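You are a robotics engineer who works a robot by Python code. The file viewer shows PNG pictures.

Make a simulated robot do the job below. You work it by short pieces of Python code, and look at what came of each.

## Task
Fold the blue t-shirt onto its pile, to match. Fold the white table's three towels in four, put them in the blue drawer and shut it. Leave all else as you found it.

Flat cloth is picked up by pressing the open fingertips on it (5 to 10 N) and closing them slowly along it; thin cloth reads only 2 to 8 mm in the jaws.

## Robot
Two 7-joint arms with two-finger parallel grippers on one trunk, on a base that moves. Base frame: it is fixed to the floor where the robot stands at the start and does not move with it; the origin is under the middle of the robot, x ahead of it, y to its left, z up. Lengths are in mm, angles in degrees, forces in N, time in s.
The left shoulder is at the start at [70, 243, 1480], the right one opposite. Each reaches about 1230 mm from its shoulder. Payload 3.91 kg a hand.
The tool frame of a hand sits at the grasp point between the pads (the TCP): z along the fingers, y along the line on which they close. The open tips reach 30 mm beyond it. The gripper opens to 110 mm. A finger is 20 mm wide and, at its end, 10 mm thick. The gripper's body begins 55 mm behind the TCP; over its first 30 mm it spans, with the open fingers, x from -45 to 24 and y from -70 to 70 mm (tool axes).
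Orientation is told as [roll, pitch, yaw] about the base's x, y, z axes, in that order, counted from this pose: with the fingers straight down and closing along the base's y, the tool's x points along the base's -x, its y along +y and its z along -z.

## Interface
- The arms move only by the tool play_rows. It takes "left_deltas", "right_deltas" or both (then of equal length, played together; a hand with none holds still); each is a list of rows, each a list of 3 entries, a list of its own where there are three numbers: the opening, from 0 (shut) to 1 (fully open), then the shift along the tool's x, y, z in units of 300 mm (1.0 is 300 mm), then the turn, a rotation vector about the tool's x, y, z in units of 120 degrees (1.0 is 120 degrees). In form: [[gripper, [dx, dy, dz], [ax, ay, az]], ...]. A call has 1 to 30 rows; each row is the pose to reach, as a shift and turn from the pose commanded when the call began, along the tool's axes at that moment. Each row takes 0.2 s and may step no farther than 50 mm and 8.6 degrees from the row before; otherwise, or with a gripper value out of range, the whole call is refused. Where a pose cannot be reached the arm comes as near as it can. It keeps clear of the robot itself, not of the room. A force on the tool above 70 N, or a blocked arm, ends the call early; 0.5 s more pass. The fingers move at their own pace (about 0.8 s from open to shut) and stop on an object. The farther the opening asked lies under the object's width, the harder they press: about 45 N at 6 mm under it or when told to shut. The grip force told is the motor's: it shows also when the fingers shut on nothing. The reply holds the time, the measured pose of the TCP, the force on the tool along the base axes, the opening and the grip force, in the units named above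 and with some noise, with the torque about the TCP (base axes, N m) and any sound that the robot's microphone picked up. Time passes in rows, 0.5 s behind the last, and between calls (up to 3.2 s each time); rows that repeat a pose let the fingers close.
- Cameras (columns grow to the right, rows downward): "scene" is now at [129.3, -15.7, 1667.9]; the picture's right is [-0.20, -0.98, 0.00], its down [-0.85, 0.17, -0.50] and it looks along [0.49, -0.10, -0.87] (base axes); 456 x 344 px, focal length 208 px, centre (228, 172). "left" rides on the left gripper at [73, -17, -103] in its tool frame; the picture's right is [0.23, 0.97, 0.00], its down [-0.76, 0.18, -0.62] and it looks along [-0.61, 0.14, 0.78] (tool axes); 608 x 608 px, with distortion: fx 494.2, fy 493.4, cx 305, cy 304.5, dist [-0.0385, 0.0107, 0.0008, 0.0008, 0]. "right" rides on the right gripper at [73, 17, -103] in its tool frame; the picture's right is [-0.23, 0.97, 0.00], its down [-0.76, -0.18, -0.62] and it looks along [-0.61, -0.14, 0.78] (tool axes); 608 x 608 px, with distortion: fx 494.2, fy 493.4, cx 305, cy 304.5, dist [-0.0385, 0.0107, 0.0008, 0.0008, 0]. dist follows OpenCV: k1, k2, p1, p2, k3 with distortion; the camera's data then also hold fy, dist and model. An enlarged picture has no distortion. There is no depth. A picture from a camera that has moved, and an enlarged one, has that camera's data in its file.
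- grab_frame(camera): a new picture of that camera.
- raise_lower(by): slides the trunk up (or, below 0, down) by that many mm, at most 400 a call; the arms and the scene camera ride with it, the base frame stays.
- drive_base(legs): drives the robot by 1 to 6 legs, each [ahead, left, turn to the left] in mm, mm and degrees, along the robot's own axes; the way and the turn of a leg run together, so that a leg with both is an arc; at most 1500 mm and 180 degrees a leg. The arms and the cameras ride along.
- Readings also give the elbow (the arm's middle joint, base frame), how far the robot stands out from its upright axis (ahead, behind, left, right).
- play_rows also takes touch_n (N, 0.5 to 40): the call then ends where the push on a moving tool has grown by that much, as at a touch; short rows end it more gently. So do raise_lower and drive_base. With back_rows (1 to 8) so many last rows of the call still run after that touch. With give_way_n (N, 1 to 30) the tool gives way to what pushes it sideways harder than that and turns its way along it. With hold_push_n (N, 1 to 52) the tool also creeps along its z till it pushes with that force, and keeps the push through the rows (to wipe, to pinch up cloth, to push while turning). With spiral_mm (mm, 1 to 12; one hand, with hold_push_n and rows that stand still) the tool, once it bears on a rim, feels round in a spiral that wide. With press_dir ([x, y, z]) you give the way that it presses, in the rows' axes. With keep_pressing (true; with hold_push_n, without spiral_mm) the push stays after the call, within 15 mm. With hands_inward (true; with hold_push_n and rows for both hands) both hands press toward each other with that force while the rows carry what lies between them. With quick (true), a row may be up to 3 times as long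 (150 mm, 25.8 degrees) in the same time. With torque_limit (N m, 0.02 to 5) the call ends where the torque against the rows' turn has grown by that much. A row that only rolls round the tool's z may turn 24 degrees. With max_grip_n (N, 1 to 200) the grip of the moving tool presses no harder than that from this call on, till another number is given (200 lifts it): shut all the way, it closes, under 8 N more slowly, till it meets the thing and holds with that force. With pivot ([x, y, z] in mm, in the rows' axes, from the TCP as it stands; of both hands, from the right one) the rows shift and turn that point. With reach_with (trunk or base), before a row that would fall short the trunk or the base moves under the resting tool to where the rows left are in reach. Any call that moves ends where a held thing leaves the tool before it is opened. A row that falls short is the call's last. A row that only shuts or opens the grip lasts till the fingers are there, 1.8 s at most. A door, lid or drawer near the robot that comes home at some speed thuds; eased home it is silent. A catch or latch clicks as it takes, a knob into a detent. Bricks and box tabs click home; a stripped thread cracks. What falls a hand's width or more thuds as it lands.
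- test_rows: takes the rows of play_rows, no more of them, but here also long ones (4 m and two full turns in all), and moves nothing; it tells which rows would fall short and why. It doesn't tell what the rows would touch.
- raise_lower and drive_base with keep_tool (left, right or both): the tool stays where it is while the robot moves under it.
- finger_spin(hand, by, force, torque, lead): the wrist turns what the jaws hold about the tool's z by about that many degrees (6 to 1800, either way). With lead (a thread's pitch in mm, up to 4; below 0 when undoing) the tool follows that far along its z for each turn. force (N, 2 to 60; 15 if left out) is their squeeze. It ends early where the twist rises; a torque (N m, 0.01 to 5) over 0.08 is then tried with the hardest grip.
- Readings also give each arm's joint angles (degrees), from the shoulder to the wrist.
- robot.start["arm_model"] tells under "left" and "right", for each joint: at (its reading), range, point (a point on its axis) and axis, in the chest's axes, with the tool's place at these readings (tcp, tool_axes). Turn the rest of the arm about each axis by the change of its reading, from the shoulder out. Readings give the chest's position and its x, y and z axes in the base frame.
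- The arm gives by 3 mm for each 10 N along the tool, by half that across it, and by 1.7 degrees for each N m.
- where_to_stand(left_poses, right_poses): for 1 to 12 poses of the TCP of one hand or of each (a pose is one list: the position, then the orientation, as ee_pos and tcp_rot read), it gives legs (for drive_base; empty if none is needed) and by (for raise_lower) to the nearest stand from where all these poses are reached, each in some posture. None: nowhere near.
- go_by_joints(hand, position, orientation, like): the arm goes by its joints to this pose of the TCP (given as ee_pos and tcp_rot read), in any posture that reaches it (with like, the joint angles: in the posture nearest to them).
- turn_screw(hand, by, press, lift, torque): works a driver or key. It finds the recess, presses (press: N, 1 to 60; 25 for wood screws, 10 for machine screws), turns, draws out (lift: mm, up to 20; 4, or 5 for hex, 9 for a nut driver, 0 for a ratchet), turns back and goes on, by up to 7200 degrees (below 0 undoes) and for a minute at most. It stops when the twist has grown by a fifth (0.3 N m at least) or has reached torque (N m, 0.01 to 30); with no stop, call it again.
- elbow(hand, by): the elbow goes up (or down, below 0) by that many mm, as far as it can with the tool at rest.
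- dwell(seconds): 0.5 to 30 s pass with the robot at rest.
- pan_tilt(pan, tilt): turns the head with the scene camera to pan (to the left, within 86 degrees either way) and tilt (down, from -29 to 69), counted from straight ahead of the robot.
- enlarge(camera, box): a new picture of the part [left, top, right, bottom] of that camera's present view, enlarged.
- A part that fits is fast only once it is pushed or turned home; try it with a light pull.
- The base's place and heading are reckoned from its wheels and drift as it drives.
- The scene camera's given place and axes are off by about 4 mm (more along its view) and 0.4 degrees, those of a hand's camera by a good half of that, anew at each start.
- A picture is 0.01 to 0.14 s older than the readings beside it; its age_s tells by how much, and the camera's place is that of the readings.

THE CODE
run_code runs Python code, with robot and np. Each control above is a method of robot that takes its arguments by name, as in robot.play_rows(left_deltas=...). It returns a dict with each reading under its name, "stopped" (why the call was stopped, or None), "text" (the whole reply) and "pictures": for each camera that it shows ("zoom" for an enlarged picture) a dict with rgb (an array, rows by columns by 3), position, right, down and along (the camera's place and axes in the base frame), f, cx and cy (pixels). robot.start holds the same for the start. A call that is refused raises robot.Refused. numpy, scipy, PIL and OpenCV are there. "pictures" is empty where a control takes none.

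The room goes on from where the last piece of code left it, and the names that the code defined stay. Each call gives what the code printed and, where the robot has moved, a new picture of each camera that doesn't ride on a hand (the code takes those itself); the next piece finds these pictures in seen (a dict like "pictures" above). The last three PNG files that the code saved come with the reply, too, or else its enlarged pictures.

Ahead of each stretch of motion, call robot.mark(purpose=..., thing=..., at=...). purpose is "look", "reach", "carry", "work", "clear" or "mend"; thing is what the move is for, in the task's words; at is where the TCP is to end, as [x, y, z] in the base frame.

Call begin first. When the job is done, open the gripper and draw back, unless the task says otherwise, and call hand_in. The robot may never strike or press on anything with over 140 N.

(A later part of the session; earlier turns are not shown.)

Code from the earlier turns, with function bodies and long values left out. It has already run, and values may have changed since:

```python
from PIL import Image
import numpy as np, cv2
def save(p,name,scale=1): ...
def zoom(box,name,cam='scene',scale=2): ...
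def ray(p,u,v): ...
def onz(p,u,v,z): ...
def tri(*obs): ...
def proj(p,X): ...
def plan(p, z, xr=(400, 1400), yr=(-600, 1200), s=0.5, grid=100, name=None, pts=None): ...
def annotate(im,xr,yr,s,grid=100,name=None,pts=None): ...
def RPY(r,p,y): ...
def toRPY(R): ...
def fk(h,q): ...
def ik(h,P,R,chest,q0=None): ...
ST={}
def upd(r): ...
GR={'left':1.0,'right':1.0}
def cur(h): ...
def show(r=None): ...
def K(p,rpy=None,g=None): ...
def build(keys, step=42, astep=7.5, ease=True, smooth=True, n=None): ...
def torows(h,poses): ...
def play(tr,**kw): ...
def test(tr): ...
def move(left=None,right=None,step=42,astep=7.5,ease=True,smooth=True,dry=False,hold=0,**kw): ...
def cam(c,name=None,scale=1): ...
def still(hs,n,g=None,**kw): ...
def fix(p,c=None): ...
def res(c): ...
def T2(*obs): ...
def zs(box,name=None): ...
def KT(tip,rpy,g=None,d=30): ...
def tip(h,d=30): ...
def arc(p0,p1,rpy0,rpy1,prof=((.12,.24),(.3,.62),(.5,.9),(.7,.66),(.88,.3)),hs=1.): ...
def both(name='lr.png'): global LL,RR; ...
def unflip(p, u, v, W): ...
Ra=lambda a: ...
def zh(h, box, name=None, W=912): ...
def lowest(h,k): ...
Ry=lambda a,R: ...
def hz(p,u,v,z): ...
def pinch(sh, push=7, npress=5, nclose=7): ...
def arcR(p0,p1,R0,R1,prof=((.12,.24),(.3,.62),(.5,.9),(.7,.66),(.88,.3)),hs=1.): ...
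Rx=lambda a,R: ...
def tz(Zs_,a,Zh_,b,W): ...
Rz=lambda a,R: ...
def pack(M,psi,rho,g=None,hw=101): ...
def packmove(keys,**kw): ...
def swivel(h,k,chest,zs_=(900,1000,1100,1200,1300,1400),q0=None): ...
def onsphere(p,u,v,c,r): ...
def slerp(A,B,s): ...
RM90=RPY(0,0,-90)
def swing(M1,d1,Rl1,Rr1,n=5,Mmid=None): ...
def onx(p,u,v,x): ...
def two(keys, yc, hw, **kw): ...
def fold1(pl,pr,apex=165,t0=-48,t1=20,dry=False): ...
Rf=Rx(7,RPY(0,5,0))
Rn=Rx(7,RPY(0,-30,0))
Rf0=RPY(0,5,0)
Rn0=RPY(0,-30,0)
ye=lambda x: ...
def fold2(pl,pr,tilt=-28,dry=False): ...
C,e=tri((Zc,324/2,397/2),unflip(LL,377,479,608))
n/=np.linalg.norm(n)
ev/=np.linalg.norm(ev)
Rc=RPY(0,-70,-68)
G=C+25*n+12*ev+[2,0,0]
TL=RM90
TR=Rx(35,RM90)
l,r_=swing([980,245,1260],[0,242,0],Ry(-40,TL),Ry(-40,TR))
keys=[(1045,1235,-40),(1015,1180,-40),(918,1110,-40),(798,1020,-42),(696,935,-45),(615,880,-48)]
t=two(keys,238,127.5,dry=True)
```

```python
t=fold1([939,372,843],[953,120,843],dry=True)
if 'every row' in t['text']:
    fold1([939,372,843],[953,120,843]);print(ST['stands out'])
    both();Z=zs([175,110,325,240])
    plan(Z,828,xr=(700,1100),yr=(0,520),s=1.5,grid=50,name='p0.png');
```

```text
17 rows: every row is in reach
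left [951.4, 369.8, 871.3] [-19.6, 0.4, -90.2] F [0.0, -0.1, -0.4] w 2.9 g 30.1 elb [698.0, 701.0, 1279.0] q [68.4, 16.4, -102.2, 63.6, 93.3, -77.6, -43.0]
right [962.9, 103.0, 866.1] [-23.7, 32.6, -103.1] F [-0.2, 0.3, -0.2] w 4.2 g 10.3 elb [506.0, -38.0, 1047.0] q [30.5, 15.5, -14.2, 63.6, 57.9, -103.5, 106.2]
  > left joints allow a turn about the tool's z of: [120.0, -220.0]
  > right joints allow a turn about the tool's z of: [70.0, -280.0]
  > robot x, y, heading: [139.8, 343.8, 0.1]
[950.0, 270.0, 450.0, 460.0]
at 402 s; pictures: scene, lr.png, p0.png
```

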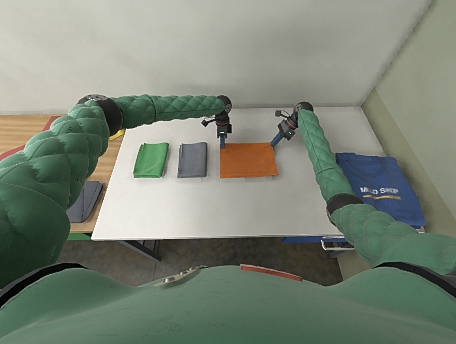

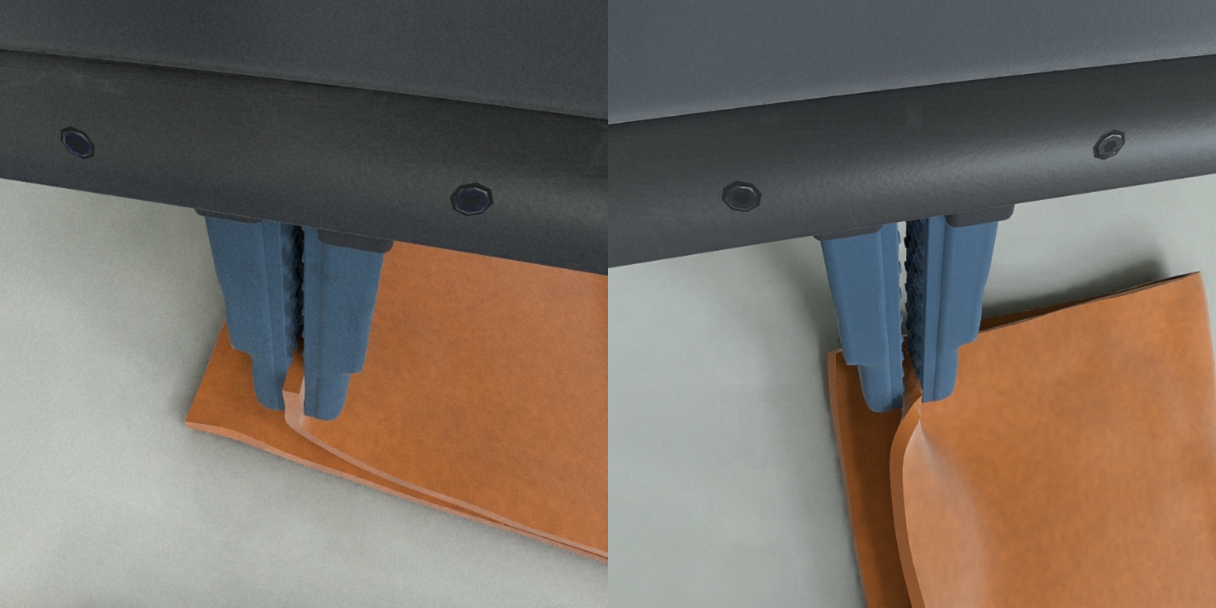

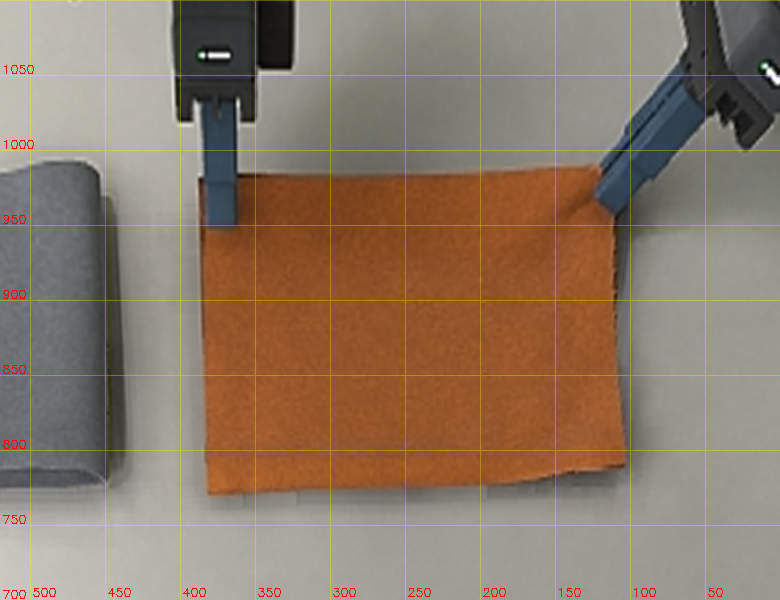

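```python
import inspect
print(tip('left'),tip('right'),GR)
print({k:ST[k] for k in ST if k not in('pictures','text')})
yE=107
l=[KT([962,371,872],Ry(15,TL),.25),KT([965,290,915],RPY(0,8,-50),.35),KT([953,yE+17,868],Rf,.42)]
r=[KT([974,109,872],Ry(15,TR),.25),KT([870,55,915],RPY(12,-15,-45),.35),KT([812,yE+15,868],Rn,.42)]
t=move(left=l,right=r,dry=True);print(t['text'])
```

```text
[941.33720293 370.03242958 843.03896513] [954.50980778 120.14787246 842.9579356 ] {'left': 0.0, 'right': 0.0}
{'stopped': None, 'time_s': 402.2, 'left_ee_pos': [951.4, 369.8, 871.3], 'left_tcp_rot': [-19.6, 0.4, -90.2], 'left_force': [0.0, -0.1, -0.4], 'left_wrist_torque': [-0.01, -0.05, 0.01], 'left_gripper_width': 2.9, 'left_grip_force': 30.1, 'left_joint angles': [68.4, 16.4, -102.2, 63.6, 93.3, -77.6, -43.0], 'left_elbow': [698.0, 701.0, 1279.0], 'right_ee_pos': [962.9, 103.0, 866.1], 'right_tcp_rot': [-23.7, 32.6, -103.1], 'right_force': [-0.2, 0.3, -0.2], 'right_wrist_torque': [0.0, -0.05, 0.0], 'right_gripper_width': 4.2, 'right_grip_force': 10.3, 'right_joint angles': [30.5, 15.5, -14.2, 63.6, 57.9, -103.5, 106.2], 'right_elbow': [506.0, -38.0, 1047.0], 'trunk travel left (down, up)': [-925.0, 15.0], 'robot x, y, heading': [139.8, 343.8, 0.1], 'stands out': [950.0, 270.0, 450.0, 460.0], 'chest position': [155.5, 338.8, 1479.5], 'chest axes': [[0.9999, -0.0003, -0.011], [0.0003, 1.0, 0.001], [0.011, -0.001, 0.9999]], 'head pan, tilt': [0.0, 58.0], "left joints allow a turn about the tool's z of": [120.0, -220.0], "right joints allow a turn about the tool's z of": [70.0, -280.0], 'left_mean force': [-0.61, -1.01, -1.51], 'right_mean force': [0.09, 0.55, -0.51], 'left hand out of reach, approached as far as the arm can': "row 1 (row 1: the arm would meet the robot's body; short by 11.0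 mm and 0.0 degrees)"}
19 rows: every row is in reach
every row is in reach
at 402 s; pictures: scene
```

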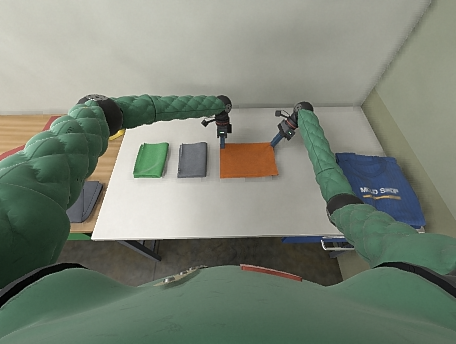

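```python
robot.mark(purpose='clear',thing='orange towel',at=[962,371,900])
still(['left','right'],0,g=[.12,.22])
robot.mark(purpose='reach',thing='orange towel',at=[953,124,898])
l=[KT([962,371,872],Ry(15,TL),.25),KT([965,290,915],RPY(0,8,-50),.35),KT([953,yE+17,868],Rf,.42)]
r=[KT([974,109,872],Ry(15,TR),.25),KT([870,55,915],RPY(12,-15,-45),.35),KT([812,yE+15,868],Rn,.42)]
t=move(left=l,right=r,dry=True);print(t['text'])
if 'every row' in t['text']:
    move(left=l,right=r)
    both()
print(ST['stands out'],ST['right_elbow'])
```

```text
left [950.5, 370.1, 872.9] [-19.7, 0.5, -90.2] F [0.0, 0.3, -0.1] w 23.8 g 0.1 elb [698.0, 702.0, 1279.0] q [68.5, 16.5, -102.1, 63.8, 93.3, -77.8, -42.8]
right [961.6, 103.3, 867.4] [-23.8, 32.7, -103.1] F [0.1, -0.3, -0.5] w 24.2 g 0.1 elb [505.0, -38.0, 1047.0] q [30.4, 15.5, -14.1, 63.9, 58.0, -103.7, 106.4]
  > left joints allow a turn about the tool's z of: [120.0, -220.0]
  > right joints allow a turn about the tool's z of: [70.0, -280.0]
  > robot x, y, heading: [139.8, 343.8, 0.1]
19 rows: every row is in reach
every row is in reach
left [955.3, 119.8, 898.1] [7.0, 5.1, 0.5] F [0.0, 0.4, 0.0] w 45.8 g 0.1 elb [705.0, 487.0, 1283.0] q [69.3, -6.3, -103.7, 50.2, 81.3, -76.7, 60.8]
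right [796.6, 119.3, 893.9] [7.8, -29.9, -4.1] F [-0.2, 0.7, -0.1] w 46.5 g 0.1 elb [340.0, -251.0, 1087.0] q [14.9, 42.9, -45.3, 112.9, 20.0, -66.2, 54.3]
  > left joints allow a turn about the tool's z of: [230.0, -110.0]
  > right joints allow a turn about the tool's z of: [170.0, -300.0]
  > robot x, y, heading: [139.8, 343.8, 0.1]
[900.0, 270.0, 310.0, 690.0] [340.0, -251.0, 1087.0]
at 409 s; pictures: scene, lr.png
```

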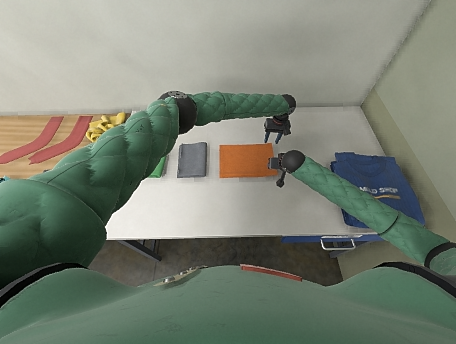

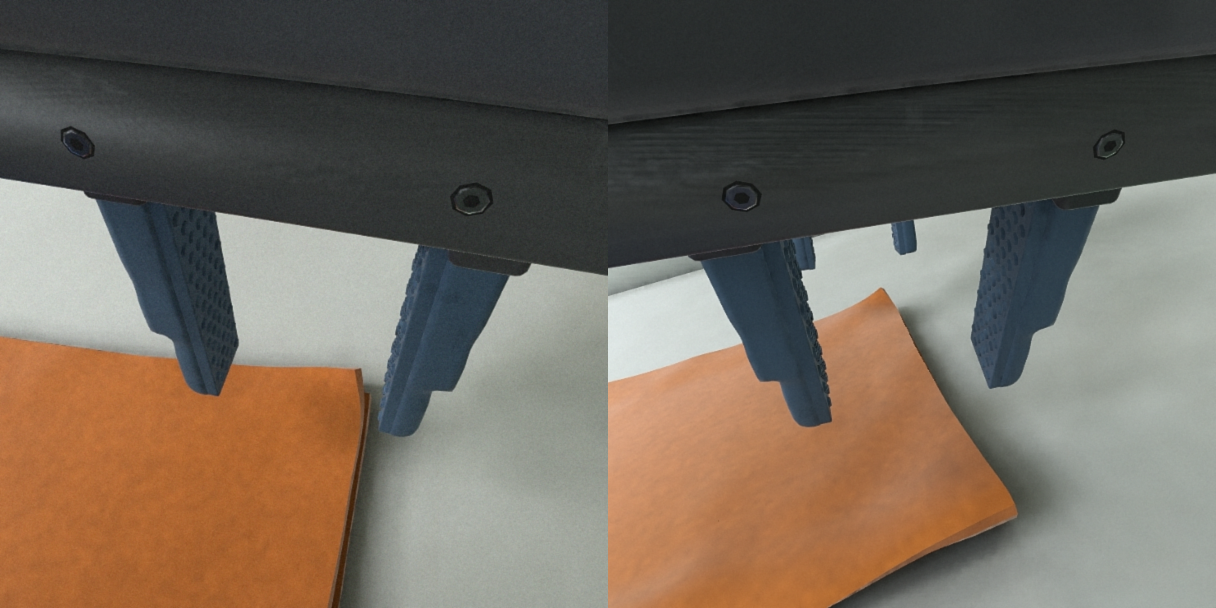

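```python
for uv,z in(((360,368),829),((371,394),823),((345,600),823),((330,600),829),((100,346),829)): print(uv,hz(LL,*uv,z))
for uv,z in(((883-608,289),830),((1018-608,515),828),((955-608,415),828),((835-608,605),828)): print(uv,hz(RR,*uv,z))
Z=zs([195,125,300,200],'z.png')
Image.fromarray(np.array(plan(Z,826,xr=(700,1050),yr=(40,480),s=2,grid=50))).save('p.png')
```

```text
(360, 368) [980.4 112.  829. ]
(371, 394) [972.7 106.6 823. ]
(345, 600) [900.7 103.9 823. ]
(330, 600) [899.4 107.9 829. ]
(100, 346) [973.1 227.5 829. ]
(275, 289) [998.2 111.7 830. ]
(410, 515) [786.4 103.7 828. ]
(347, 415) [842.2 106.8 828. ]
(227, 605) [778.2 160.3 828. ]
at 409 s; pictures: z.png, p.png
```

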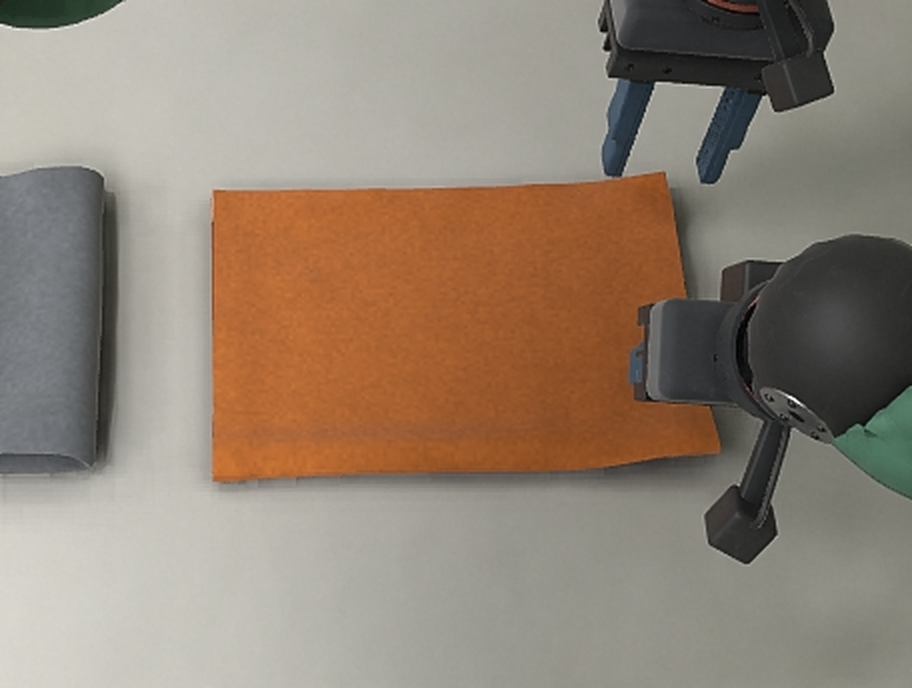

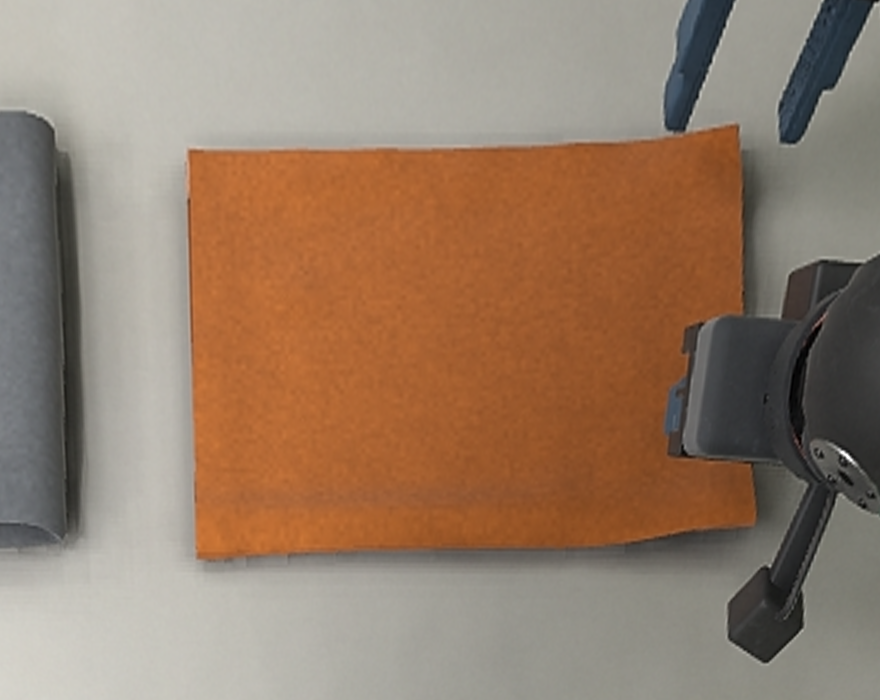

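```python
robot.mark(purpose='reach',thing='orange towel',at=[953,120,862])
move(left=[KT([953,106.5+16,832],Rf,.39)],right=[KT([809,104.5+16,835],Rn,.39)],step=20)
robot.mark(purpose='work',thing='orange towel',at=[953,136,852])
pinch({'left':[0,16,0],'right':[0,16,0]},push=6,npress=4,nclose=7)
print(tip('left'),tip('right'))
both()
```

```text
left [956.0, 119.1, 862.0] [7.1, 5.2, 0.5] F [0.0, 0.2, 0.2] w 42.8 g 0.1 elb [693.0, 467.0, 1266.0] q [67.1, -8.5, -105.2, 44.8, 81.7, -74.4, 58.3]
right [794.2, 117.8, 860.2] [8.3, -29.6, -4.0] F [0.1, 0.5, -0.4] w 43.6 g 0.1 elb [332.0, -245.0, 1079.0] q [13.6, 42.1, -45.8, 109.9, 19.1, -62.7, 53.6]
  > left joints allow a turn about the tool's z of: [220.0, -110.0]
  > right joints allow a turn about the tool's z of: [160.0, -300.0]
  > robot x, y, heading: [139.8, 343.8, 0.1]
left [954.8, 135.4, 855.3] [6.8, 5.1, 0.8] F [-0.1, -1.3, 5.6] w 6.8 g 36.6 elb [695.0, 484.0, 1261.0] q [66.7, -6.7, -104.8, 46.6, 80.9, -73.9, 58.7]
right [799.5, 134.1, 855.4] [8.3, -29.7, -4.2] F [1.9, -1.2, 7.0] w 8.8 g 44.6 elb [339.0, -231.0, 1069.0] q [14.1, 40.2, -46.2, 108.7, 18.2, -63.4, 53.6]
  > left joints allow a turn about the tool's z of: [220.0, -110.0]
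  > right joints allow a turn about the tool's z of: [160.0, -300.0]
  > robot x, y, heading: [139.8, 343.8, 0.1]
[952.10259368 138.91479998 825.62896732] [814.48574666 137.34186306 829.61400146]
at 412 s; pictures: scene, lr.png
```

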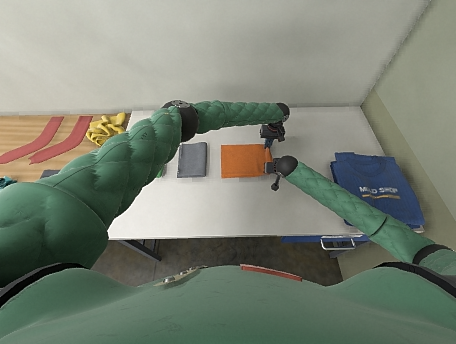

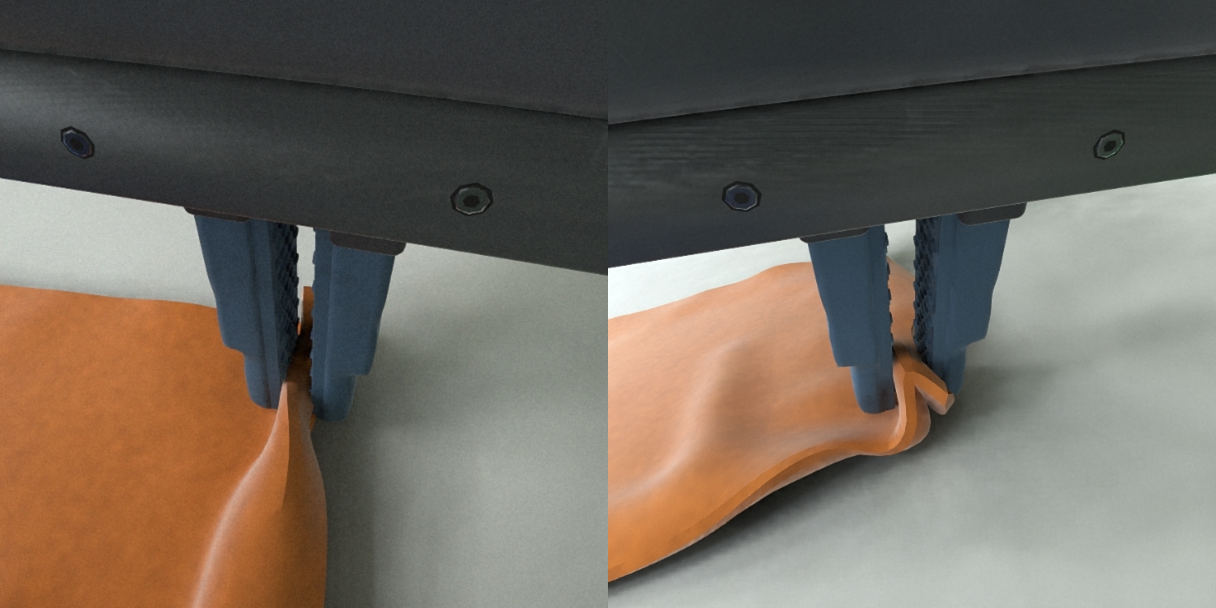

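```python
zh('left',[170,260,430,608],'a.png');zh('right',[150,260,430,540],'b.png')
print(fold2([944,385-42,851],[803,381-40,854],dry=True)['text'])
```

```text
14 rows: every row is in reach
every row is in reach
at 412 s; pictures: scene, a.png, b.png
```

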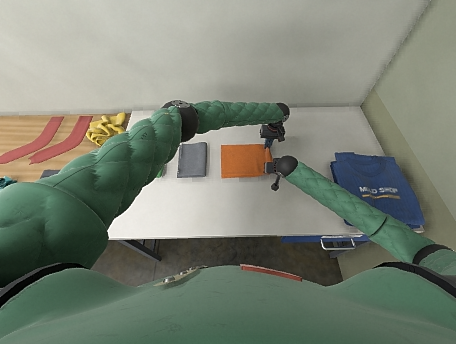

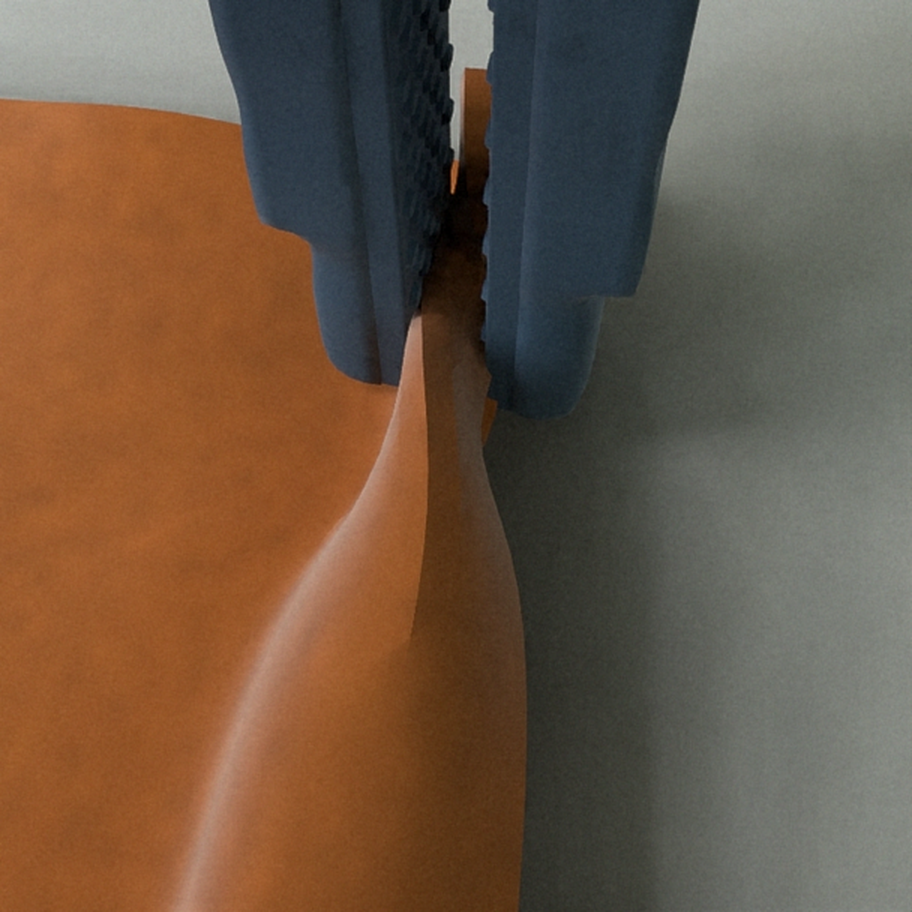

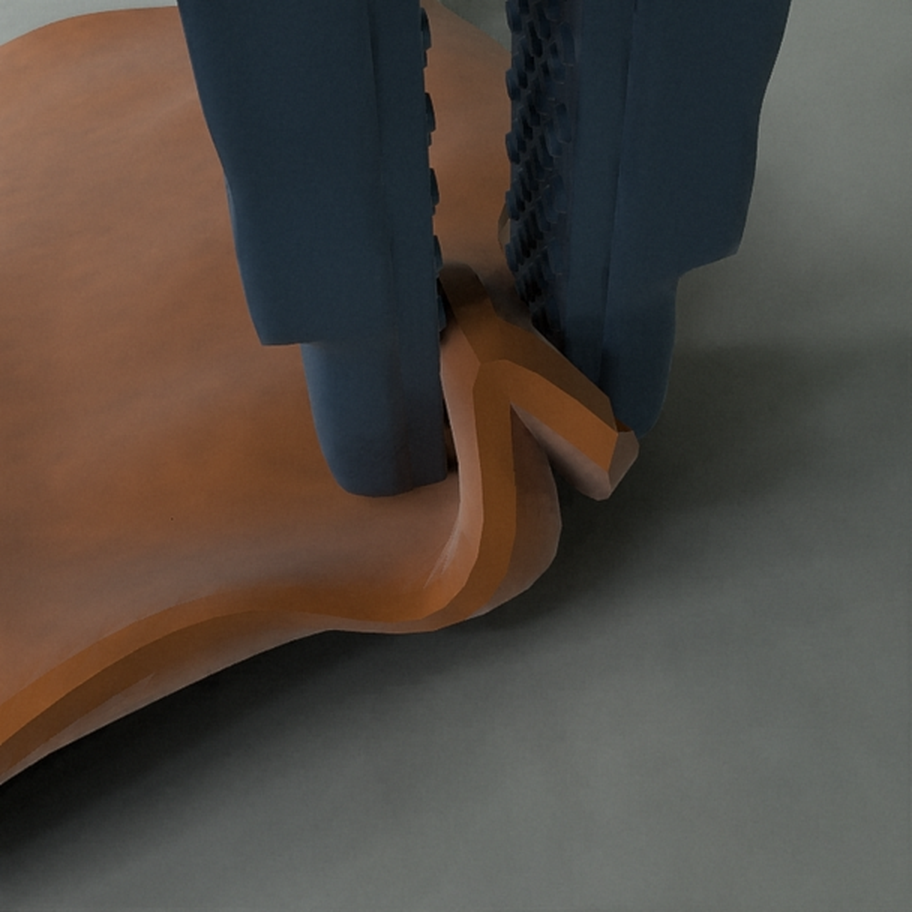

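```python
def fold2keys(pl,pr,tilt=-28):
    a,b=tip('left'),tip('right');l=[];r=[]
    for s,z,t in((.13,873,5),(.48,922,-4),(.78,892,tilt*.6),(1,None,tilt)):
        for p0,p1,T,o in((a,np.array(pl,float),Rf0,l),(b,np.array(pr,float),Rn0,r)):
            p=p0+(p1-p0)*s
            if z is not None: p[2]=z
            o.append(KT(p,Rx(t,T)))
    return l,r
fl,fr=fold2keys([944,385-42,851],[803,381-40,854])
robot.mark(purpose='work',thing='orange towel',at=[944,357,877])
move(left=fl[:2],right=fr[:2],step=24)
both()
Z=zs([195,115,300,200],'z.png')
```

```text
left [950.8, 240.2, 950.7] [-3.9, 4.9, -0.4] F [-1.7, 0.2, -0.4] w 6.2 g 34.4 elb [717.0, 664.0, 1308.0] q [71.9, 12.5, -99.6, 72.9, 82.3, -70.8, 61.9]
right [793.4, 236.9, 945.4] [-4.4, -30.0, 2.5] F [1.6, 0.7, 0.2] w 6.2 g 33.6 elb [407.0, -160.0, 1046.0] q [21.8, 31.5, -52.2, 115.3, 9.5, -87.3, 54.7]
  > left joints allow a turn about the tool's z of: [230.0, -110.0]
  > right joints allow a turn about the tool's z of: [140.0, -300.0]
  > robot x, y, heading: [139.8, 343.8, 0.1]
at 415 s; pictures: scene, lr.png, z.png
```

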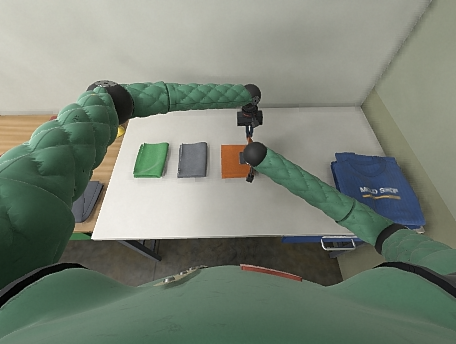

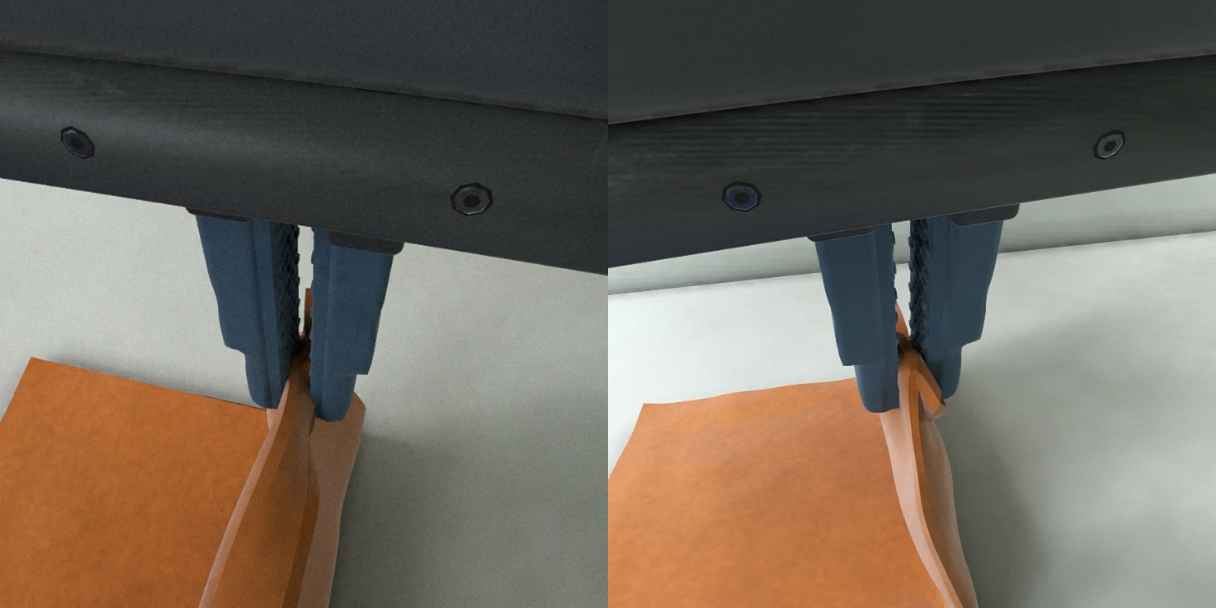

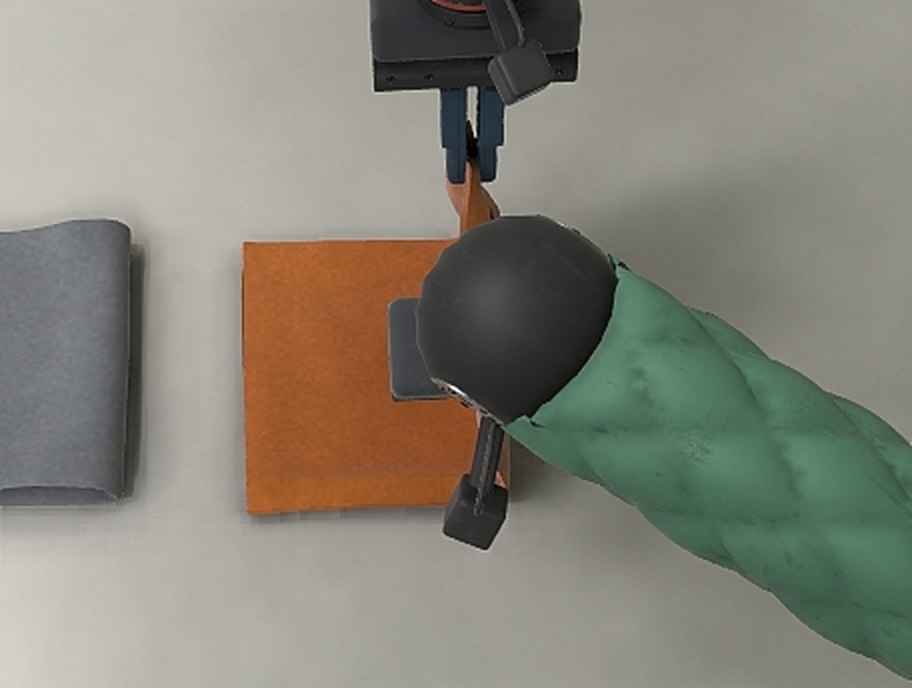

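```python
move(left=fl[2:],right=fr[2:],step=24)
both()
Z=zs([195,115,300,200],'z.png')
```

```text
left [946.6, 359.0, 876.2] [-28.1, 4.7, -2.5] F [-2.3, 0.0, -0.8] w 6.2 g 34.3 elb [642.0, 794.0, 1231.0] q [60.0, 26.9, -89.9, 75.1, 92.6, -53.8, 38.5]
right [788.1, 355.6, 875.7] [-32.0, -26.1, 15.3] F [2.4, 0.7, 0.3] w 5.9 g 32.7 elb [471.0, -21.0, 1021.0] q [28.2, 16.3, -67.7, 98.4, -8.1, -103.7, 53.0]
  > left joints allow a turn about the tool's z of: [200.0, -130.0]
  > right joints allow a turn about the tool's z of: [150.0, -280.0]
  > robot x, y, heading: [139.8, 343.8, 0.1]
at 417 s; pictures: scene, lr.png, z.png
```

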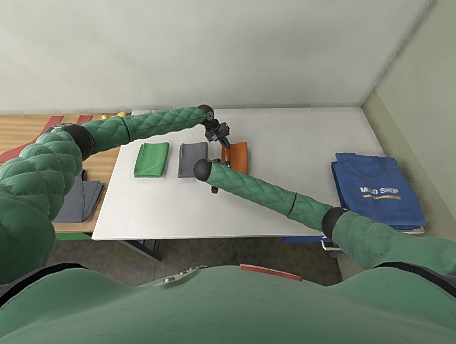

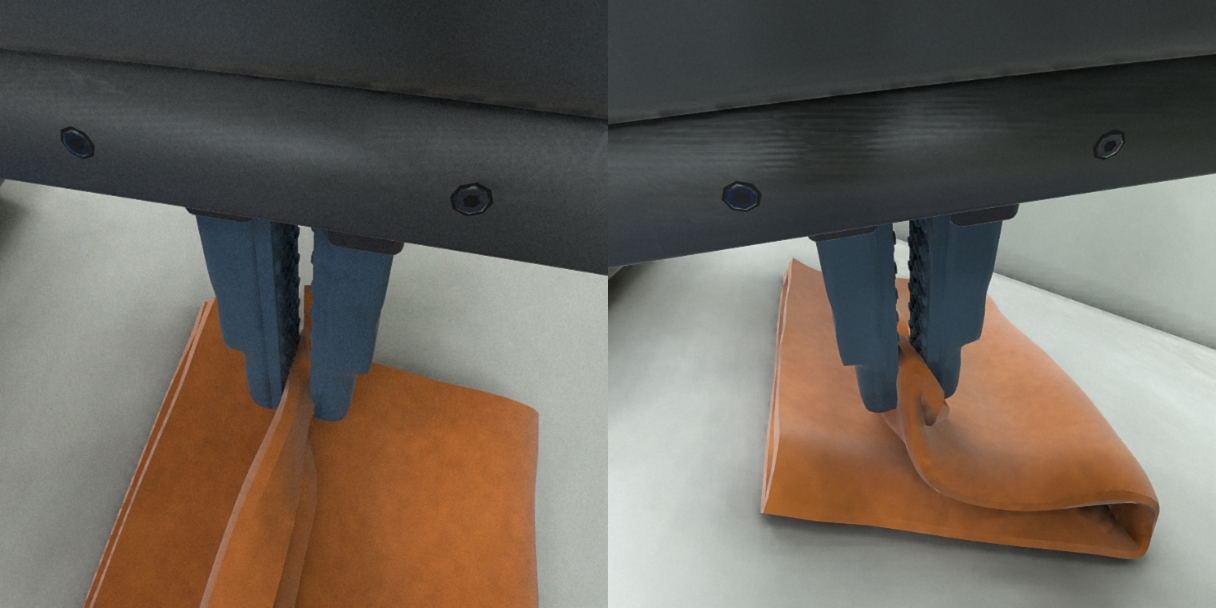

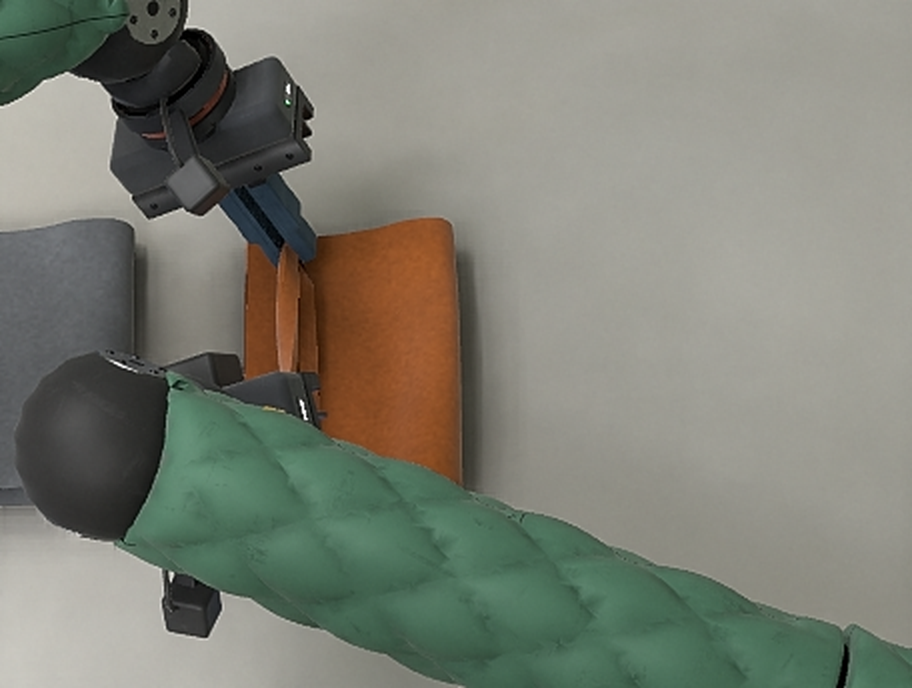

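```python
a,b=tip('left'),tip('right');print(a,b)
robot.mark(purpose='clear',thing='orange towel',at=[944,400,910])
still(['left','right'],0,g=[.15,.27,.27])
l=[KT([a[0],a[1]+25,850],Rx(-15,Rf0),.27),KT([a[0],a[1]+50,844],Rf0,.27),KT([a[0],a[1]+58,880],Rf0,.27),KT([a[0]-20,a[1]+70,950],Rf0,.3)]
r=[KT([b[0],b[1]+25,852],Rx(-15,Rn0),.27),KT([b[0],b[1]+50,847],Rn0,.27),KT([b[0],b[1]+58,880],Rn0,.27),KT([b[0]-60,b[1]+10,950],Rn0,.3)]
t=move(left=l,right=r,step=22,dry=True);print(t['text'])
if 'every row' in t['text']:
    move(left=l,right=r,step=22)
both()
Z=zs([120,115,280,200],'z.png')
```

```text
[943.81730156 344.97767702 849.82518156] [803.09093191 343.2193218  852.85288272]
left [947.2, 356.0, 877.0] [-28.2, 4.3, -2.5] F [0.1, 0.1, -0.9] w 29.2 g 0.1 elb [642.0, 793.0, 1231.0] q [60.0, 26.7, -89.8, 75.1, 92.3, -53.5, 38.5]
right [788.1, 353.3, 875.5] [-31.9, -26.0, 15.3] F [0.5, 0.7, 0.2] w 29.9 g 0.0 elb [471.0, -22.0, 1021.0] q [28.1, 16.4, -67.6, 98.4, -8.0, -103.7, 52.9]
  > left joints allow a turn about the tool's z of: [210.0, -130.0]
  > right joints allow a turn about the tool's z of: [150.0, -280.0]
  > robot x, y, heading: [139.8, 343.8, 0.1]
12 rows: every row is in reach
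every row is in reach
left [926.4, 415.3, 979.5] [-0.2, 5.0, 0.0] F [0.1, 0.2, -0.4] w 32.2 g 0.1 elb [681.1, 813.0, 1346.0] q [75.0, 29.0, -101.5, 87.6, 81.3, -73.1, 60.8]
right [728.5, 352.6, 976.3] [0.0, -29.9, 0.0] F [0.0, 0.3, -0.3] w 32.9 g 0.1 elb [409.0, -78.0, 1008.0] q [20.6, 22.2, -56.5, 119.4, 3.7, -95.4, 59.6]
  > left joints allow a turn about the tool's z of: [230.0, -110.0]
  > right joints allow a turn about the tool's z of: [110.0, -310.0]
  > robot x, y, heading: [139.8, 343.8, 0.1]
at 426 s; pictures: scene, lr.png, z.png
```

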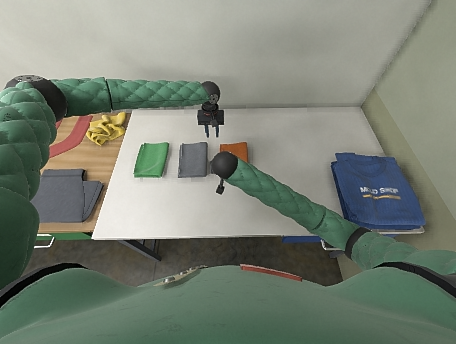

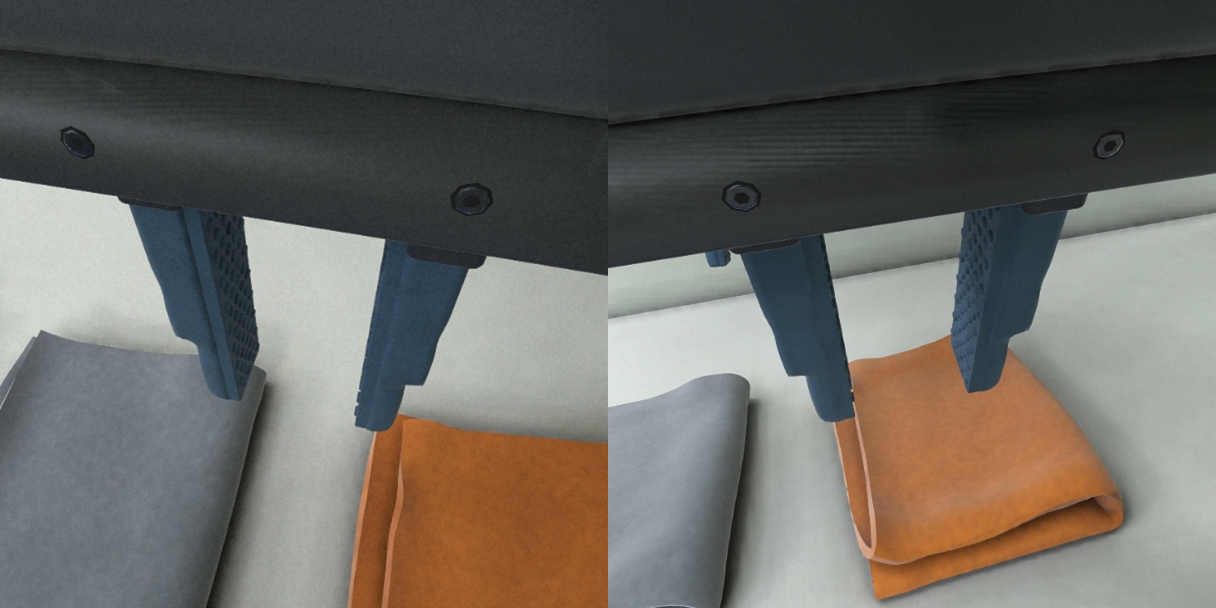

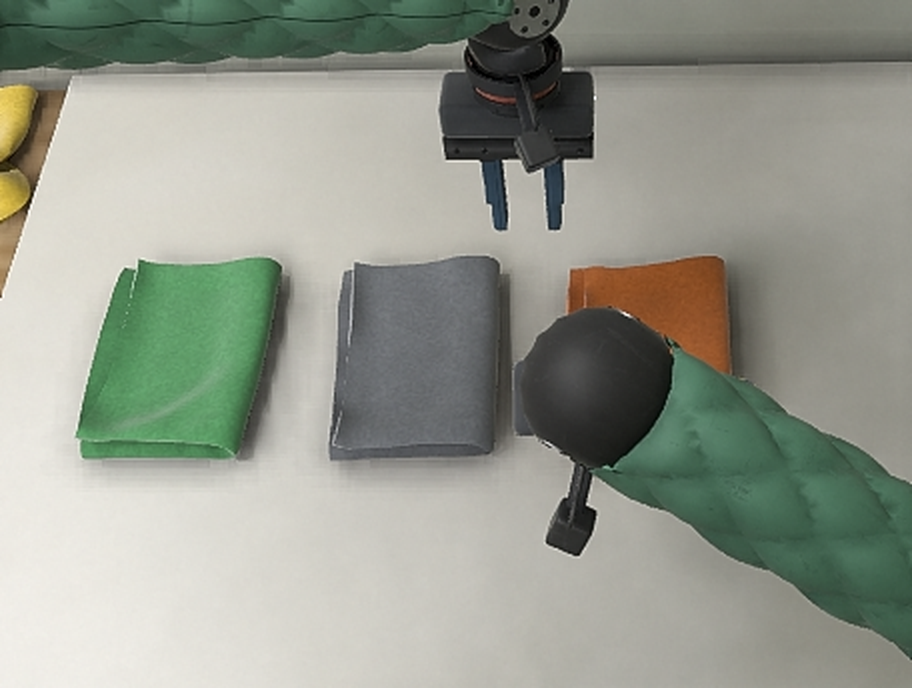

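```python
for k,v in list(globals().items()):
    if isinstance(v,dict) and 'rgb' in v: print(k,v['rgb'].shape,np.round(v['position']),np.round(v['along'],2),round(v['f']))
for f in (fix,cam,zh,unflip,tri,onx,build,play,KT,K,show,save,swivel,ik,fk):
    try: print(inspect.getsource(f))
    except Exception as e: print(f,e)
print(robot.start['text'][:3000])
Z=zs([260,200,400,305],'z.png')
```

```text
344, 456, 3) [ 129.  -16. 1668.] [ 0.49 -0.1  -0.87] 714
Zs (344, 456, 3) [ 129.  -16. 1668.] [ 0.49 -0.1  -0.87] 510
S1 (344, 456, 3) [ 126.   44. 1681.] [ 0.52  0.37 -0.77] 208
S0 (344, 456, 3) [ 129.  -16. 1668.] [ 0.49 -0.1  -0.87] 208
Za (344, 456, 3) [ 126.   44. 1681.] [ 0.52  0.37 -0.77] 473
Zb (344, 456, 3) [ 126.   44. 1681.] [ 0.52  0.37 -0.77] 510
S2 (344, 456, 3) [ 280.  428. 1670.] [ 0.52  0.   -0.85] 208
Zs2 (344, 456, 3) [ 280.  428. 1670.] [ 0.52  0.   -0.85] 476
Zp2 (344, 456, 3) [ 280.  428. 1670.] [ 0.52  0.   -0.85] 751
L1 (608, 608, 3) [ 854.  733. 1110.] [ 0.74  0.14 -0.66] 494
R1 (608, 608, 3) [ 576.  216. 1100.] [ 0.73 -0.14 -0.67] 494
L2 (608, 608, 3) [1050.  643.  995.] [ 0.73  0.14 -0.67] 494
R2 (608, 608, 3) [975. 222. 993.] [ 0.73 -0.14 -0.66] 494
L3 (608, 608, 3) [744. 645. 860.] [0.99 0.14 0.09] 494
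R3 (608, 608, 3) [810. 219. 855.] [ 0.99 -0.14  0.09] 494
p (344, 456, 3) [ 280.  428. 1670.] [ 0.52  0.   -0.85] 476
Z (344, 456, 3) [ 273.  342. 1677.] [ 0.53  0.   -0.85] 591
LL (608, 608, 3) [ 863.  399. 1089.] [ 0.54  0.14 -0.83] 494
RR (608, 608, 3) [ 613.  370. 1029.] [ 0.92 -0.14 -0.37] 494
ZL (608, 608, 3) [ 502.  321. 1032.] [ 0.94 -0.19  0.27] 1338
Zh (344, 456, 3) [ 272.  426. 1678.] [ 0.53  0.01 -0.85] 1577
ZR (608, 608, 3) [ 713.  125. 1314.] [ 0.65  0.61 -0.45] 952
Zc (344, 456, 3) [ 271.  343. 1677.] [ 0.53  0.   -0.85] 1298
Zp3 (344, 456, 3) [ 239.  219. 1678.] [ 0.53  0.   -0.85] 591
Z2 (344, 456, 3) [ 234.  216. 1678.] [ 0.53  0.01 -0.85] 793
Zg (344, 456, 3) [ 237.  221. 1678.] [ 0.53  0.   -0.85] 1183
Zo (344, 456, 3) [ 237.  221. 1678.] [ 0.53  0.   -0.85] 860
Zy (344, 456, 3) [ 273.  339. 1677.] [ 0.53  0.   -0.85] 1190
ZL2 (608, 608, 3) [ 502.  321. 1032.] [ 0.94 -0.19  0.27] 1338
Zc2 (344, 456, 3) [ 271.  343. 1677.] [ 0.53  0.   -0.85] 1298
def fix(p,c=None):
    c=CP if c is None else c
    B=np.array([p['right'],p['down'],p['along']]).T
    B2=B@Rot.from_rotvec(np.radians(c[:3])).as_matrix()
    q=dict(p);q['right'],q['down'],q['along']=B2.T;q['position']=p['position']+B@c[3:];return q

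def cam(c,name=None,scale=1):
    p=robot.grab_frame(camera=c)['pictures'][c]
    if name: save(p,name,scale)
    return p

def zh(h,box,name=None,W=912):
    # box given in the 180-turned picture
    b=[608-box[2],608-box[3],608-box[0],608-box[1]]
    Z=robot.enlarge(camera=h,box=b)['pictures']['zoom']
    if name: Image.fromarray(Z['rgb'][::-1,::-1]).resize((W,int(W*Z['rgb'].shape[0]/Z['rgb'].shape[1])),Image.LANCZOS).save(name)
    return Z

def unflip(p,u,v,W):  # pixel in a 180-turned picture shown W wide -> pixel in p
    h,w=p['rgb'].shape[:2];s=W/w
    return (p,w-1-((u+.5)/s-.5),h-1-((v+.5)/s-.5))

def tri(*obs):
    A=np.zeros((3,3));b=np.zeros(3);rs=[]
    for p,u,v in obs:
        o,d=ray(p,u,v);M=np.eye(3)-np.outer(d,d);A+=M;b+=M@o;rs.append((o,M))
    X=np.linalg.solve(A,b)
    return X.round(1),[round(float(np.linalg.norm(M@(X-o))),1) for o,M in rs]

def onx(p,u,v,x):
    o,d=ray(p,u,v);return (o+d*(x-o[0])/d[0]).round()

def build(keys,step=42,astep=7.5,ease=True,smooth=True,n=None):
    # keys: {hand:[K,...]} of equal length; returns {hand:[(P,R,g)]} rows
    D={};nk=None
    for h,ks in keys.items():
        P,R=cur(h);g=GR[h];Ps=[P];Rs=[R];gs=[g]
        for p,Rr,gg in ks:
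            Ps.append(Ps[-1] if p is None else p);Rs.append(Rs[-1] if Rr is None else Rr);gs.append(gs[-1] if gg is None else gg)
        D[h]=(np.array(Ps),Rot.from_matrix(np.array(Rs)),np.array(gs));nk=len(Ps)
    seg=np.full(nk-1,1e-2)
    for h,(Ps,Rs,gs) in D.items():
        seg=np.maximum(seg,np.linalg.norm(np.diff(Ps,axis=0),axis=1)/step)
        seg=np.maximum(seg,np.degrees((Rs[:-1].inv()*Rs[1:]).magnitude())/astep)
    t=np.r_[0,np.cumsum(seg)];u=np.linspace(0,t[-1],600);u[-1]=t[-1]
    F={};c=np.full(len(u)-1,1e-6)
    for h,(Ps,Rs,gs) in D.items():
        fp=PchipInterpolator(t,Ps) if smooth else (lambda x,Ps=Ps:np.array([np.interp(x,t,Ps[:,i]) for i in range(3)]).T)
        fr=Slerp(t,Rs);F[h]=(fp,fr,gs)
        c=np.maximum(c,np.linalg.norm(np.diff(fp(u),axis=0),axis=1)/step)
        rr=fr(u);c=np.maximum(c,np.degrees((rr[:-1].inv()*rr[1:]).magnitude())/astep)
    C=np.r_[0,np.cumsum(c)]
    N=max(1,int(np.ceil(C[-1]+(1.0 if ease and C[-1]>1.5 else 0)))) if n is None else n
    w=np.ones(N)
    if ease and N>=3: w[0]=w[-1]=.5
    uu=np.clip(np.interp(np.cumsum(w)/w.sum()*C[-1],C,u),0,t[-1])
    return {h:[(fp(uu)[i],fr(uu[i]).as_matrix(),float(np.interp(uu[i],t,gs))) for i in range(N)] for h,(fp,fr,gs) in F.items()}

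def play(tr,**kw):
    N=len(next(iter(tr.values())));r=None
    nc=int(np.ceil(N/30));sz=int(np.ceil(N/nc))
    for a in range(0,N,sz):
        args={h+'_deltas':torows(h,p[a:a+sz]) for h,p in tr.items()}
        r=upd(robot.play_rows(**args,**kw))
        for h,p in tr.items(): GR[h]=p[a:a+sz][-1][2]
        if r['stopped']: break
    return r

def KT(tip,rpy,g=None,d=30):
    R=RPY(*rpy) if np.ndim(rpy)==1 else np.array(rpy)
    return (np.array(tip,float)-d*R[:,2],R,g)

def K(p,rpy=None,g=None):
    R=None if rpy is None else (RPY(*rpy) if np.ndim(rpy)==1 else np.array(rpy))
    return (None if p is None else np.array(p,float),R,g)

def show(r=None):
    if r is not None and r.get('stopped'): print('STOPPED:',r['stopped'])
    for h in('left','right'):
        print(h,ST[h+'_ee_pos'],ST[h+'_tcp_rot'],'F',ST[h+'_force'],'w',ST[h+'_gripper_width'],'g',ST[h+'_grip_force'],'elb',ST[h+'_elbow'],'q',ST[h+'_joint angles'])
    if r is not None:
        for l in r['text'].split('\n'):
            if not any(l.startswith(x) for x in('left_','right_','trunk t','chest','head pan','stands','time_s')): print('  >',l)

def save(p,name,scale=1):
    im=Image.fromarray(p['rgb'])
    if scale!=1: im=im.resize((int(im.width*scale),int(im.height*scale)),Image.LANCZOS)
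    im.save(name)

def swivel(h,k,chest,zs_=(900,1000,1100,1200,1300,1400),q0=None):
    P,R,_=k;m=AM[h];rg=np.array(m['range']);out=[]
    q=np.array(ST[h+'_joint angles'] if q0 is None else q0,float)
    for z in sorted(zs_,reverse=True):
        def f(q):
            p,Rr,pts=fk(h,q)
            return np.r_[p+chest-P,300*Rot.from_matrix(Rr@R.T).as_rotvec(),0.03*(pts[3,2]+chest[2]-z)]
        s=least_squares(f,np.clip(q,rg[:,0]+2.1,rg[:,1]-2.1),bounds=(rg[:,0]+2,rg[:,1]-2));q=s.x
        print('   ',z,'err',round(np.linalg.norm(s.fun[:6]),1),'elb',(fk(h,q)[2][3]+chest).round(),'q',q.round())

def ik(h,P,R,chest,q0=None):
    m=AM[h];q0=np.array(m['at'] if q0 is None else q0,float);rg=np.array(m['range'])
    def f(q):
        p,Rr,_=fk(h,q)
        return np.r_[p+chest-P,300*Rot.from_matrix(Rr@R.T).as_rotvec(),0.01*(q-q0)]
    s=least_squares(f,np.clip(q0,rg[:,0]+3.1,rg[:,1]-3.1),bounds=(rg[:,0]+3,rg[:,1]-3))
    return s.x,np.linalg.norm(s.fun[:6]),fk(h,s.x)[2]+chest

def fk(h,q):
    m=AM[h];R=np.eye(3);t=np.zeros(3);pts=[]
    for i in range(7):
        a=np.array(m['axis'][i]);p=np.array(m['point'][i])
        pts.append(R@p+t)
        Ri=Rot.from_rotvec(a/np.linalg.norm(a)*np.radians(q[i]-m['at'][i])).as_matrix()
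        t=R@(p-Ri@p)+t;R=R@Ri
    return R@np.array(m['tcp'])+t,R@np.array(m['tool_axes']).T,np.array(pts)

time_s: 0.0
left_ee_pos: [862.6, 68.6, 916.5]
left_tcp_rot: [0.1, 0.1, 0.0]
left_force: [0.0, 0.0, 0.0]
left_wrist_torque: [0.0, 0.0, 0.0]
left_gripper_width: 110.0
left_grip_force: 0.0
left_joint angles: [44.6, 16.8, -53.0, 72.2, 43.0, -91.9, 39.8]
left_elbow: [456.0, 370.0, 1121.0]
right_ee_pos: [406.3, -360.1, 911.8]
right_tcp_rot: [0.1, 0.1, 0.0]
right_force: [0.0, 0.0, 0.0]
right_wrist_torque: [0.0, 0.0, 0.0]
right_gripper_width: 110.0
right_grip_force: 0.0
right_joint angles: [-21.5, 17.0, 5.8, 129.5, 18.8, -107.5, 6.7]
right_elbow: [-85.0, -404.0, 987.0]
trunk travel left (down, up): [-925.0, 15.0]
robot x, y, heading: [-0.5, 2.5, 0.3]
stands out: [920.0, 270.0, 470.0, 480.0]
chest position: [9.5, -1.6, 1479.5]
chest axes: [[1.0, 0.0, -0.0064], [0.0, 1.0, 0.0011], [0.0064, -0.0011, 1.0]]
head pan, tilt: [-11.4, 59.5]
at 426 s; pictures: z.png
```

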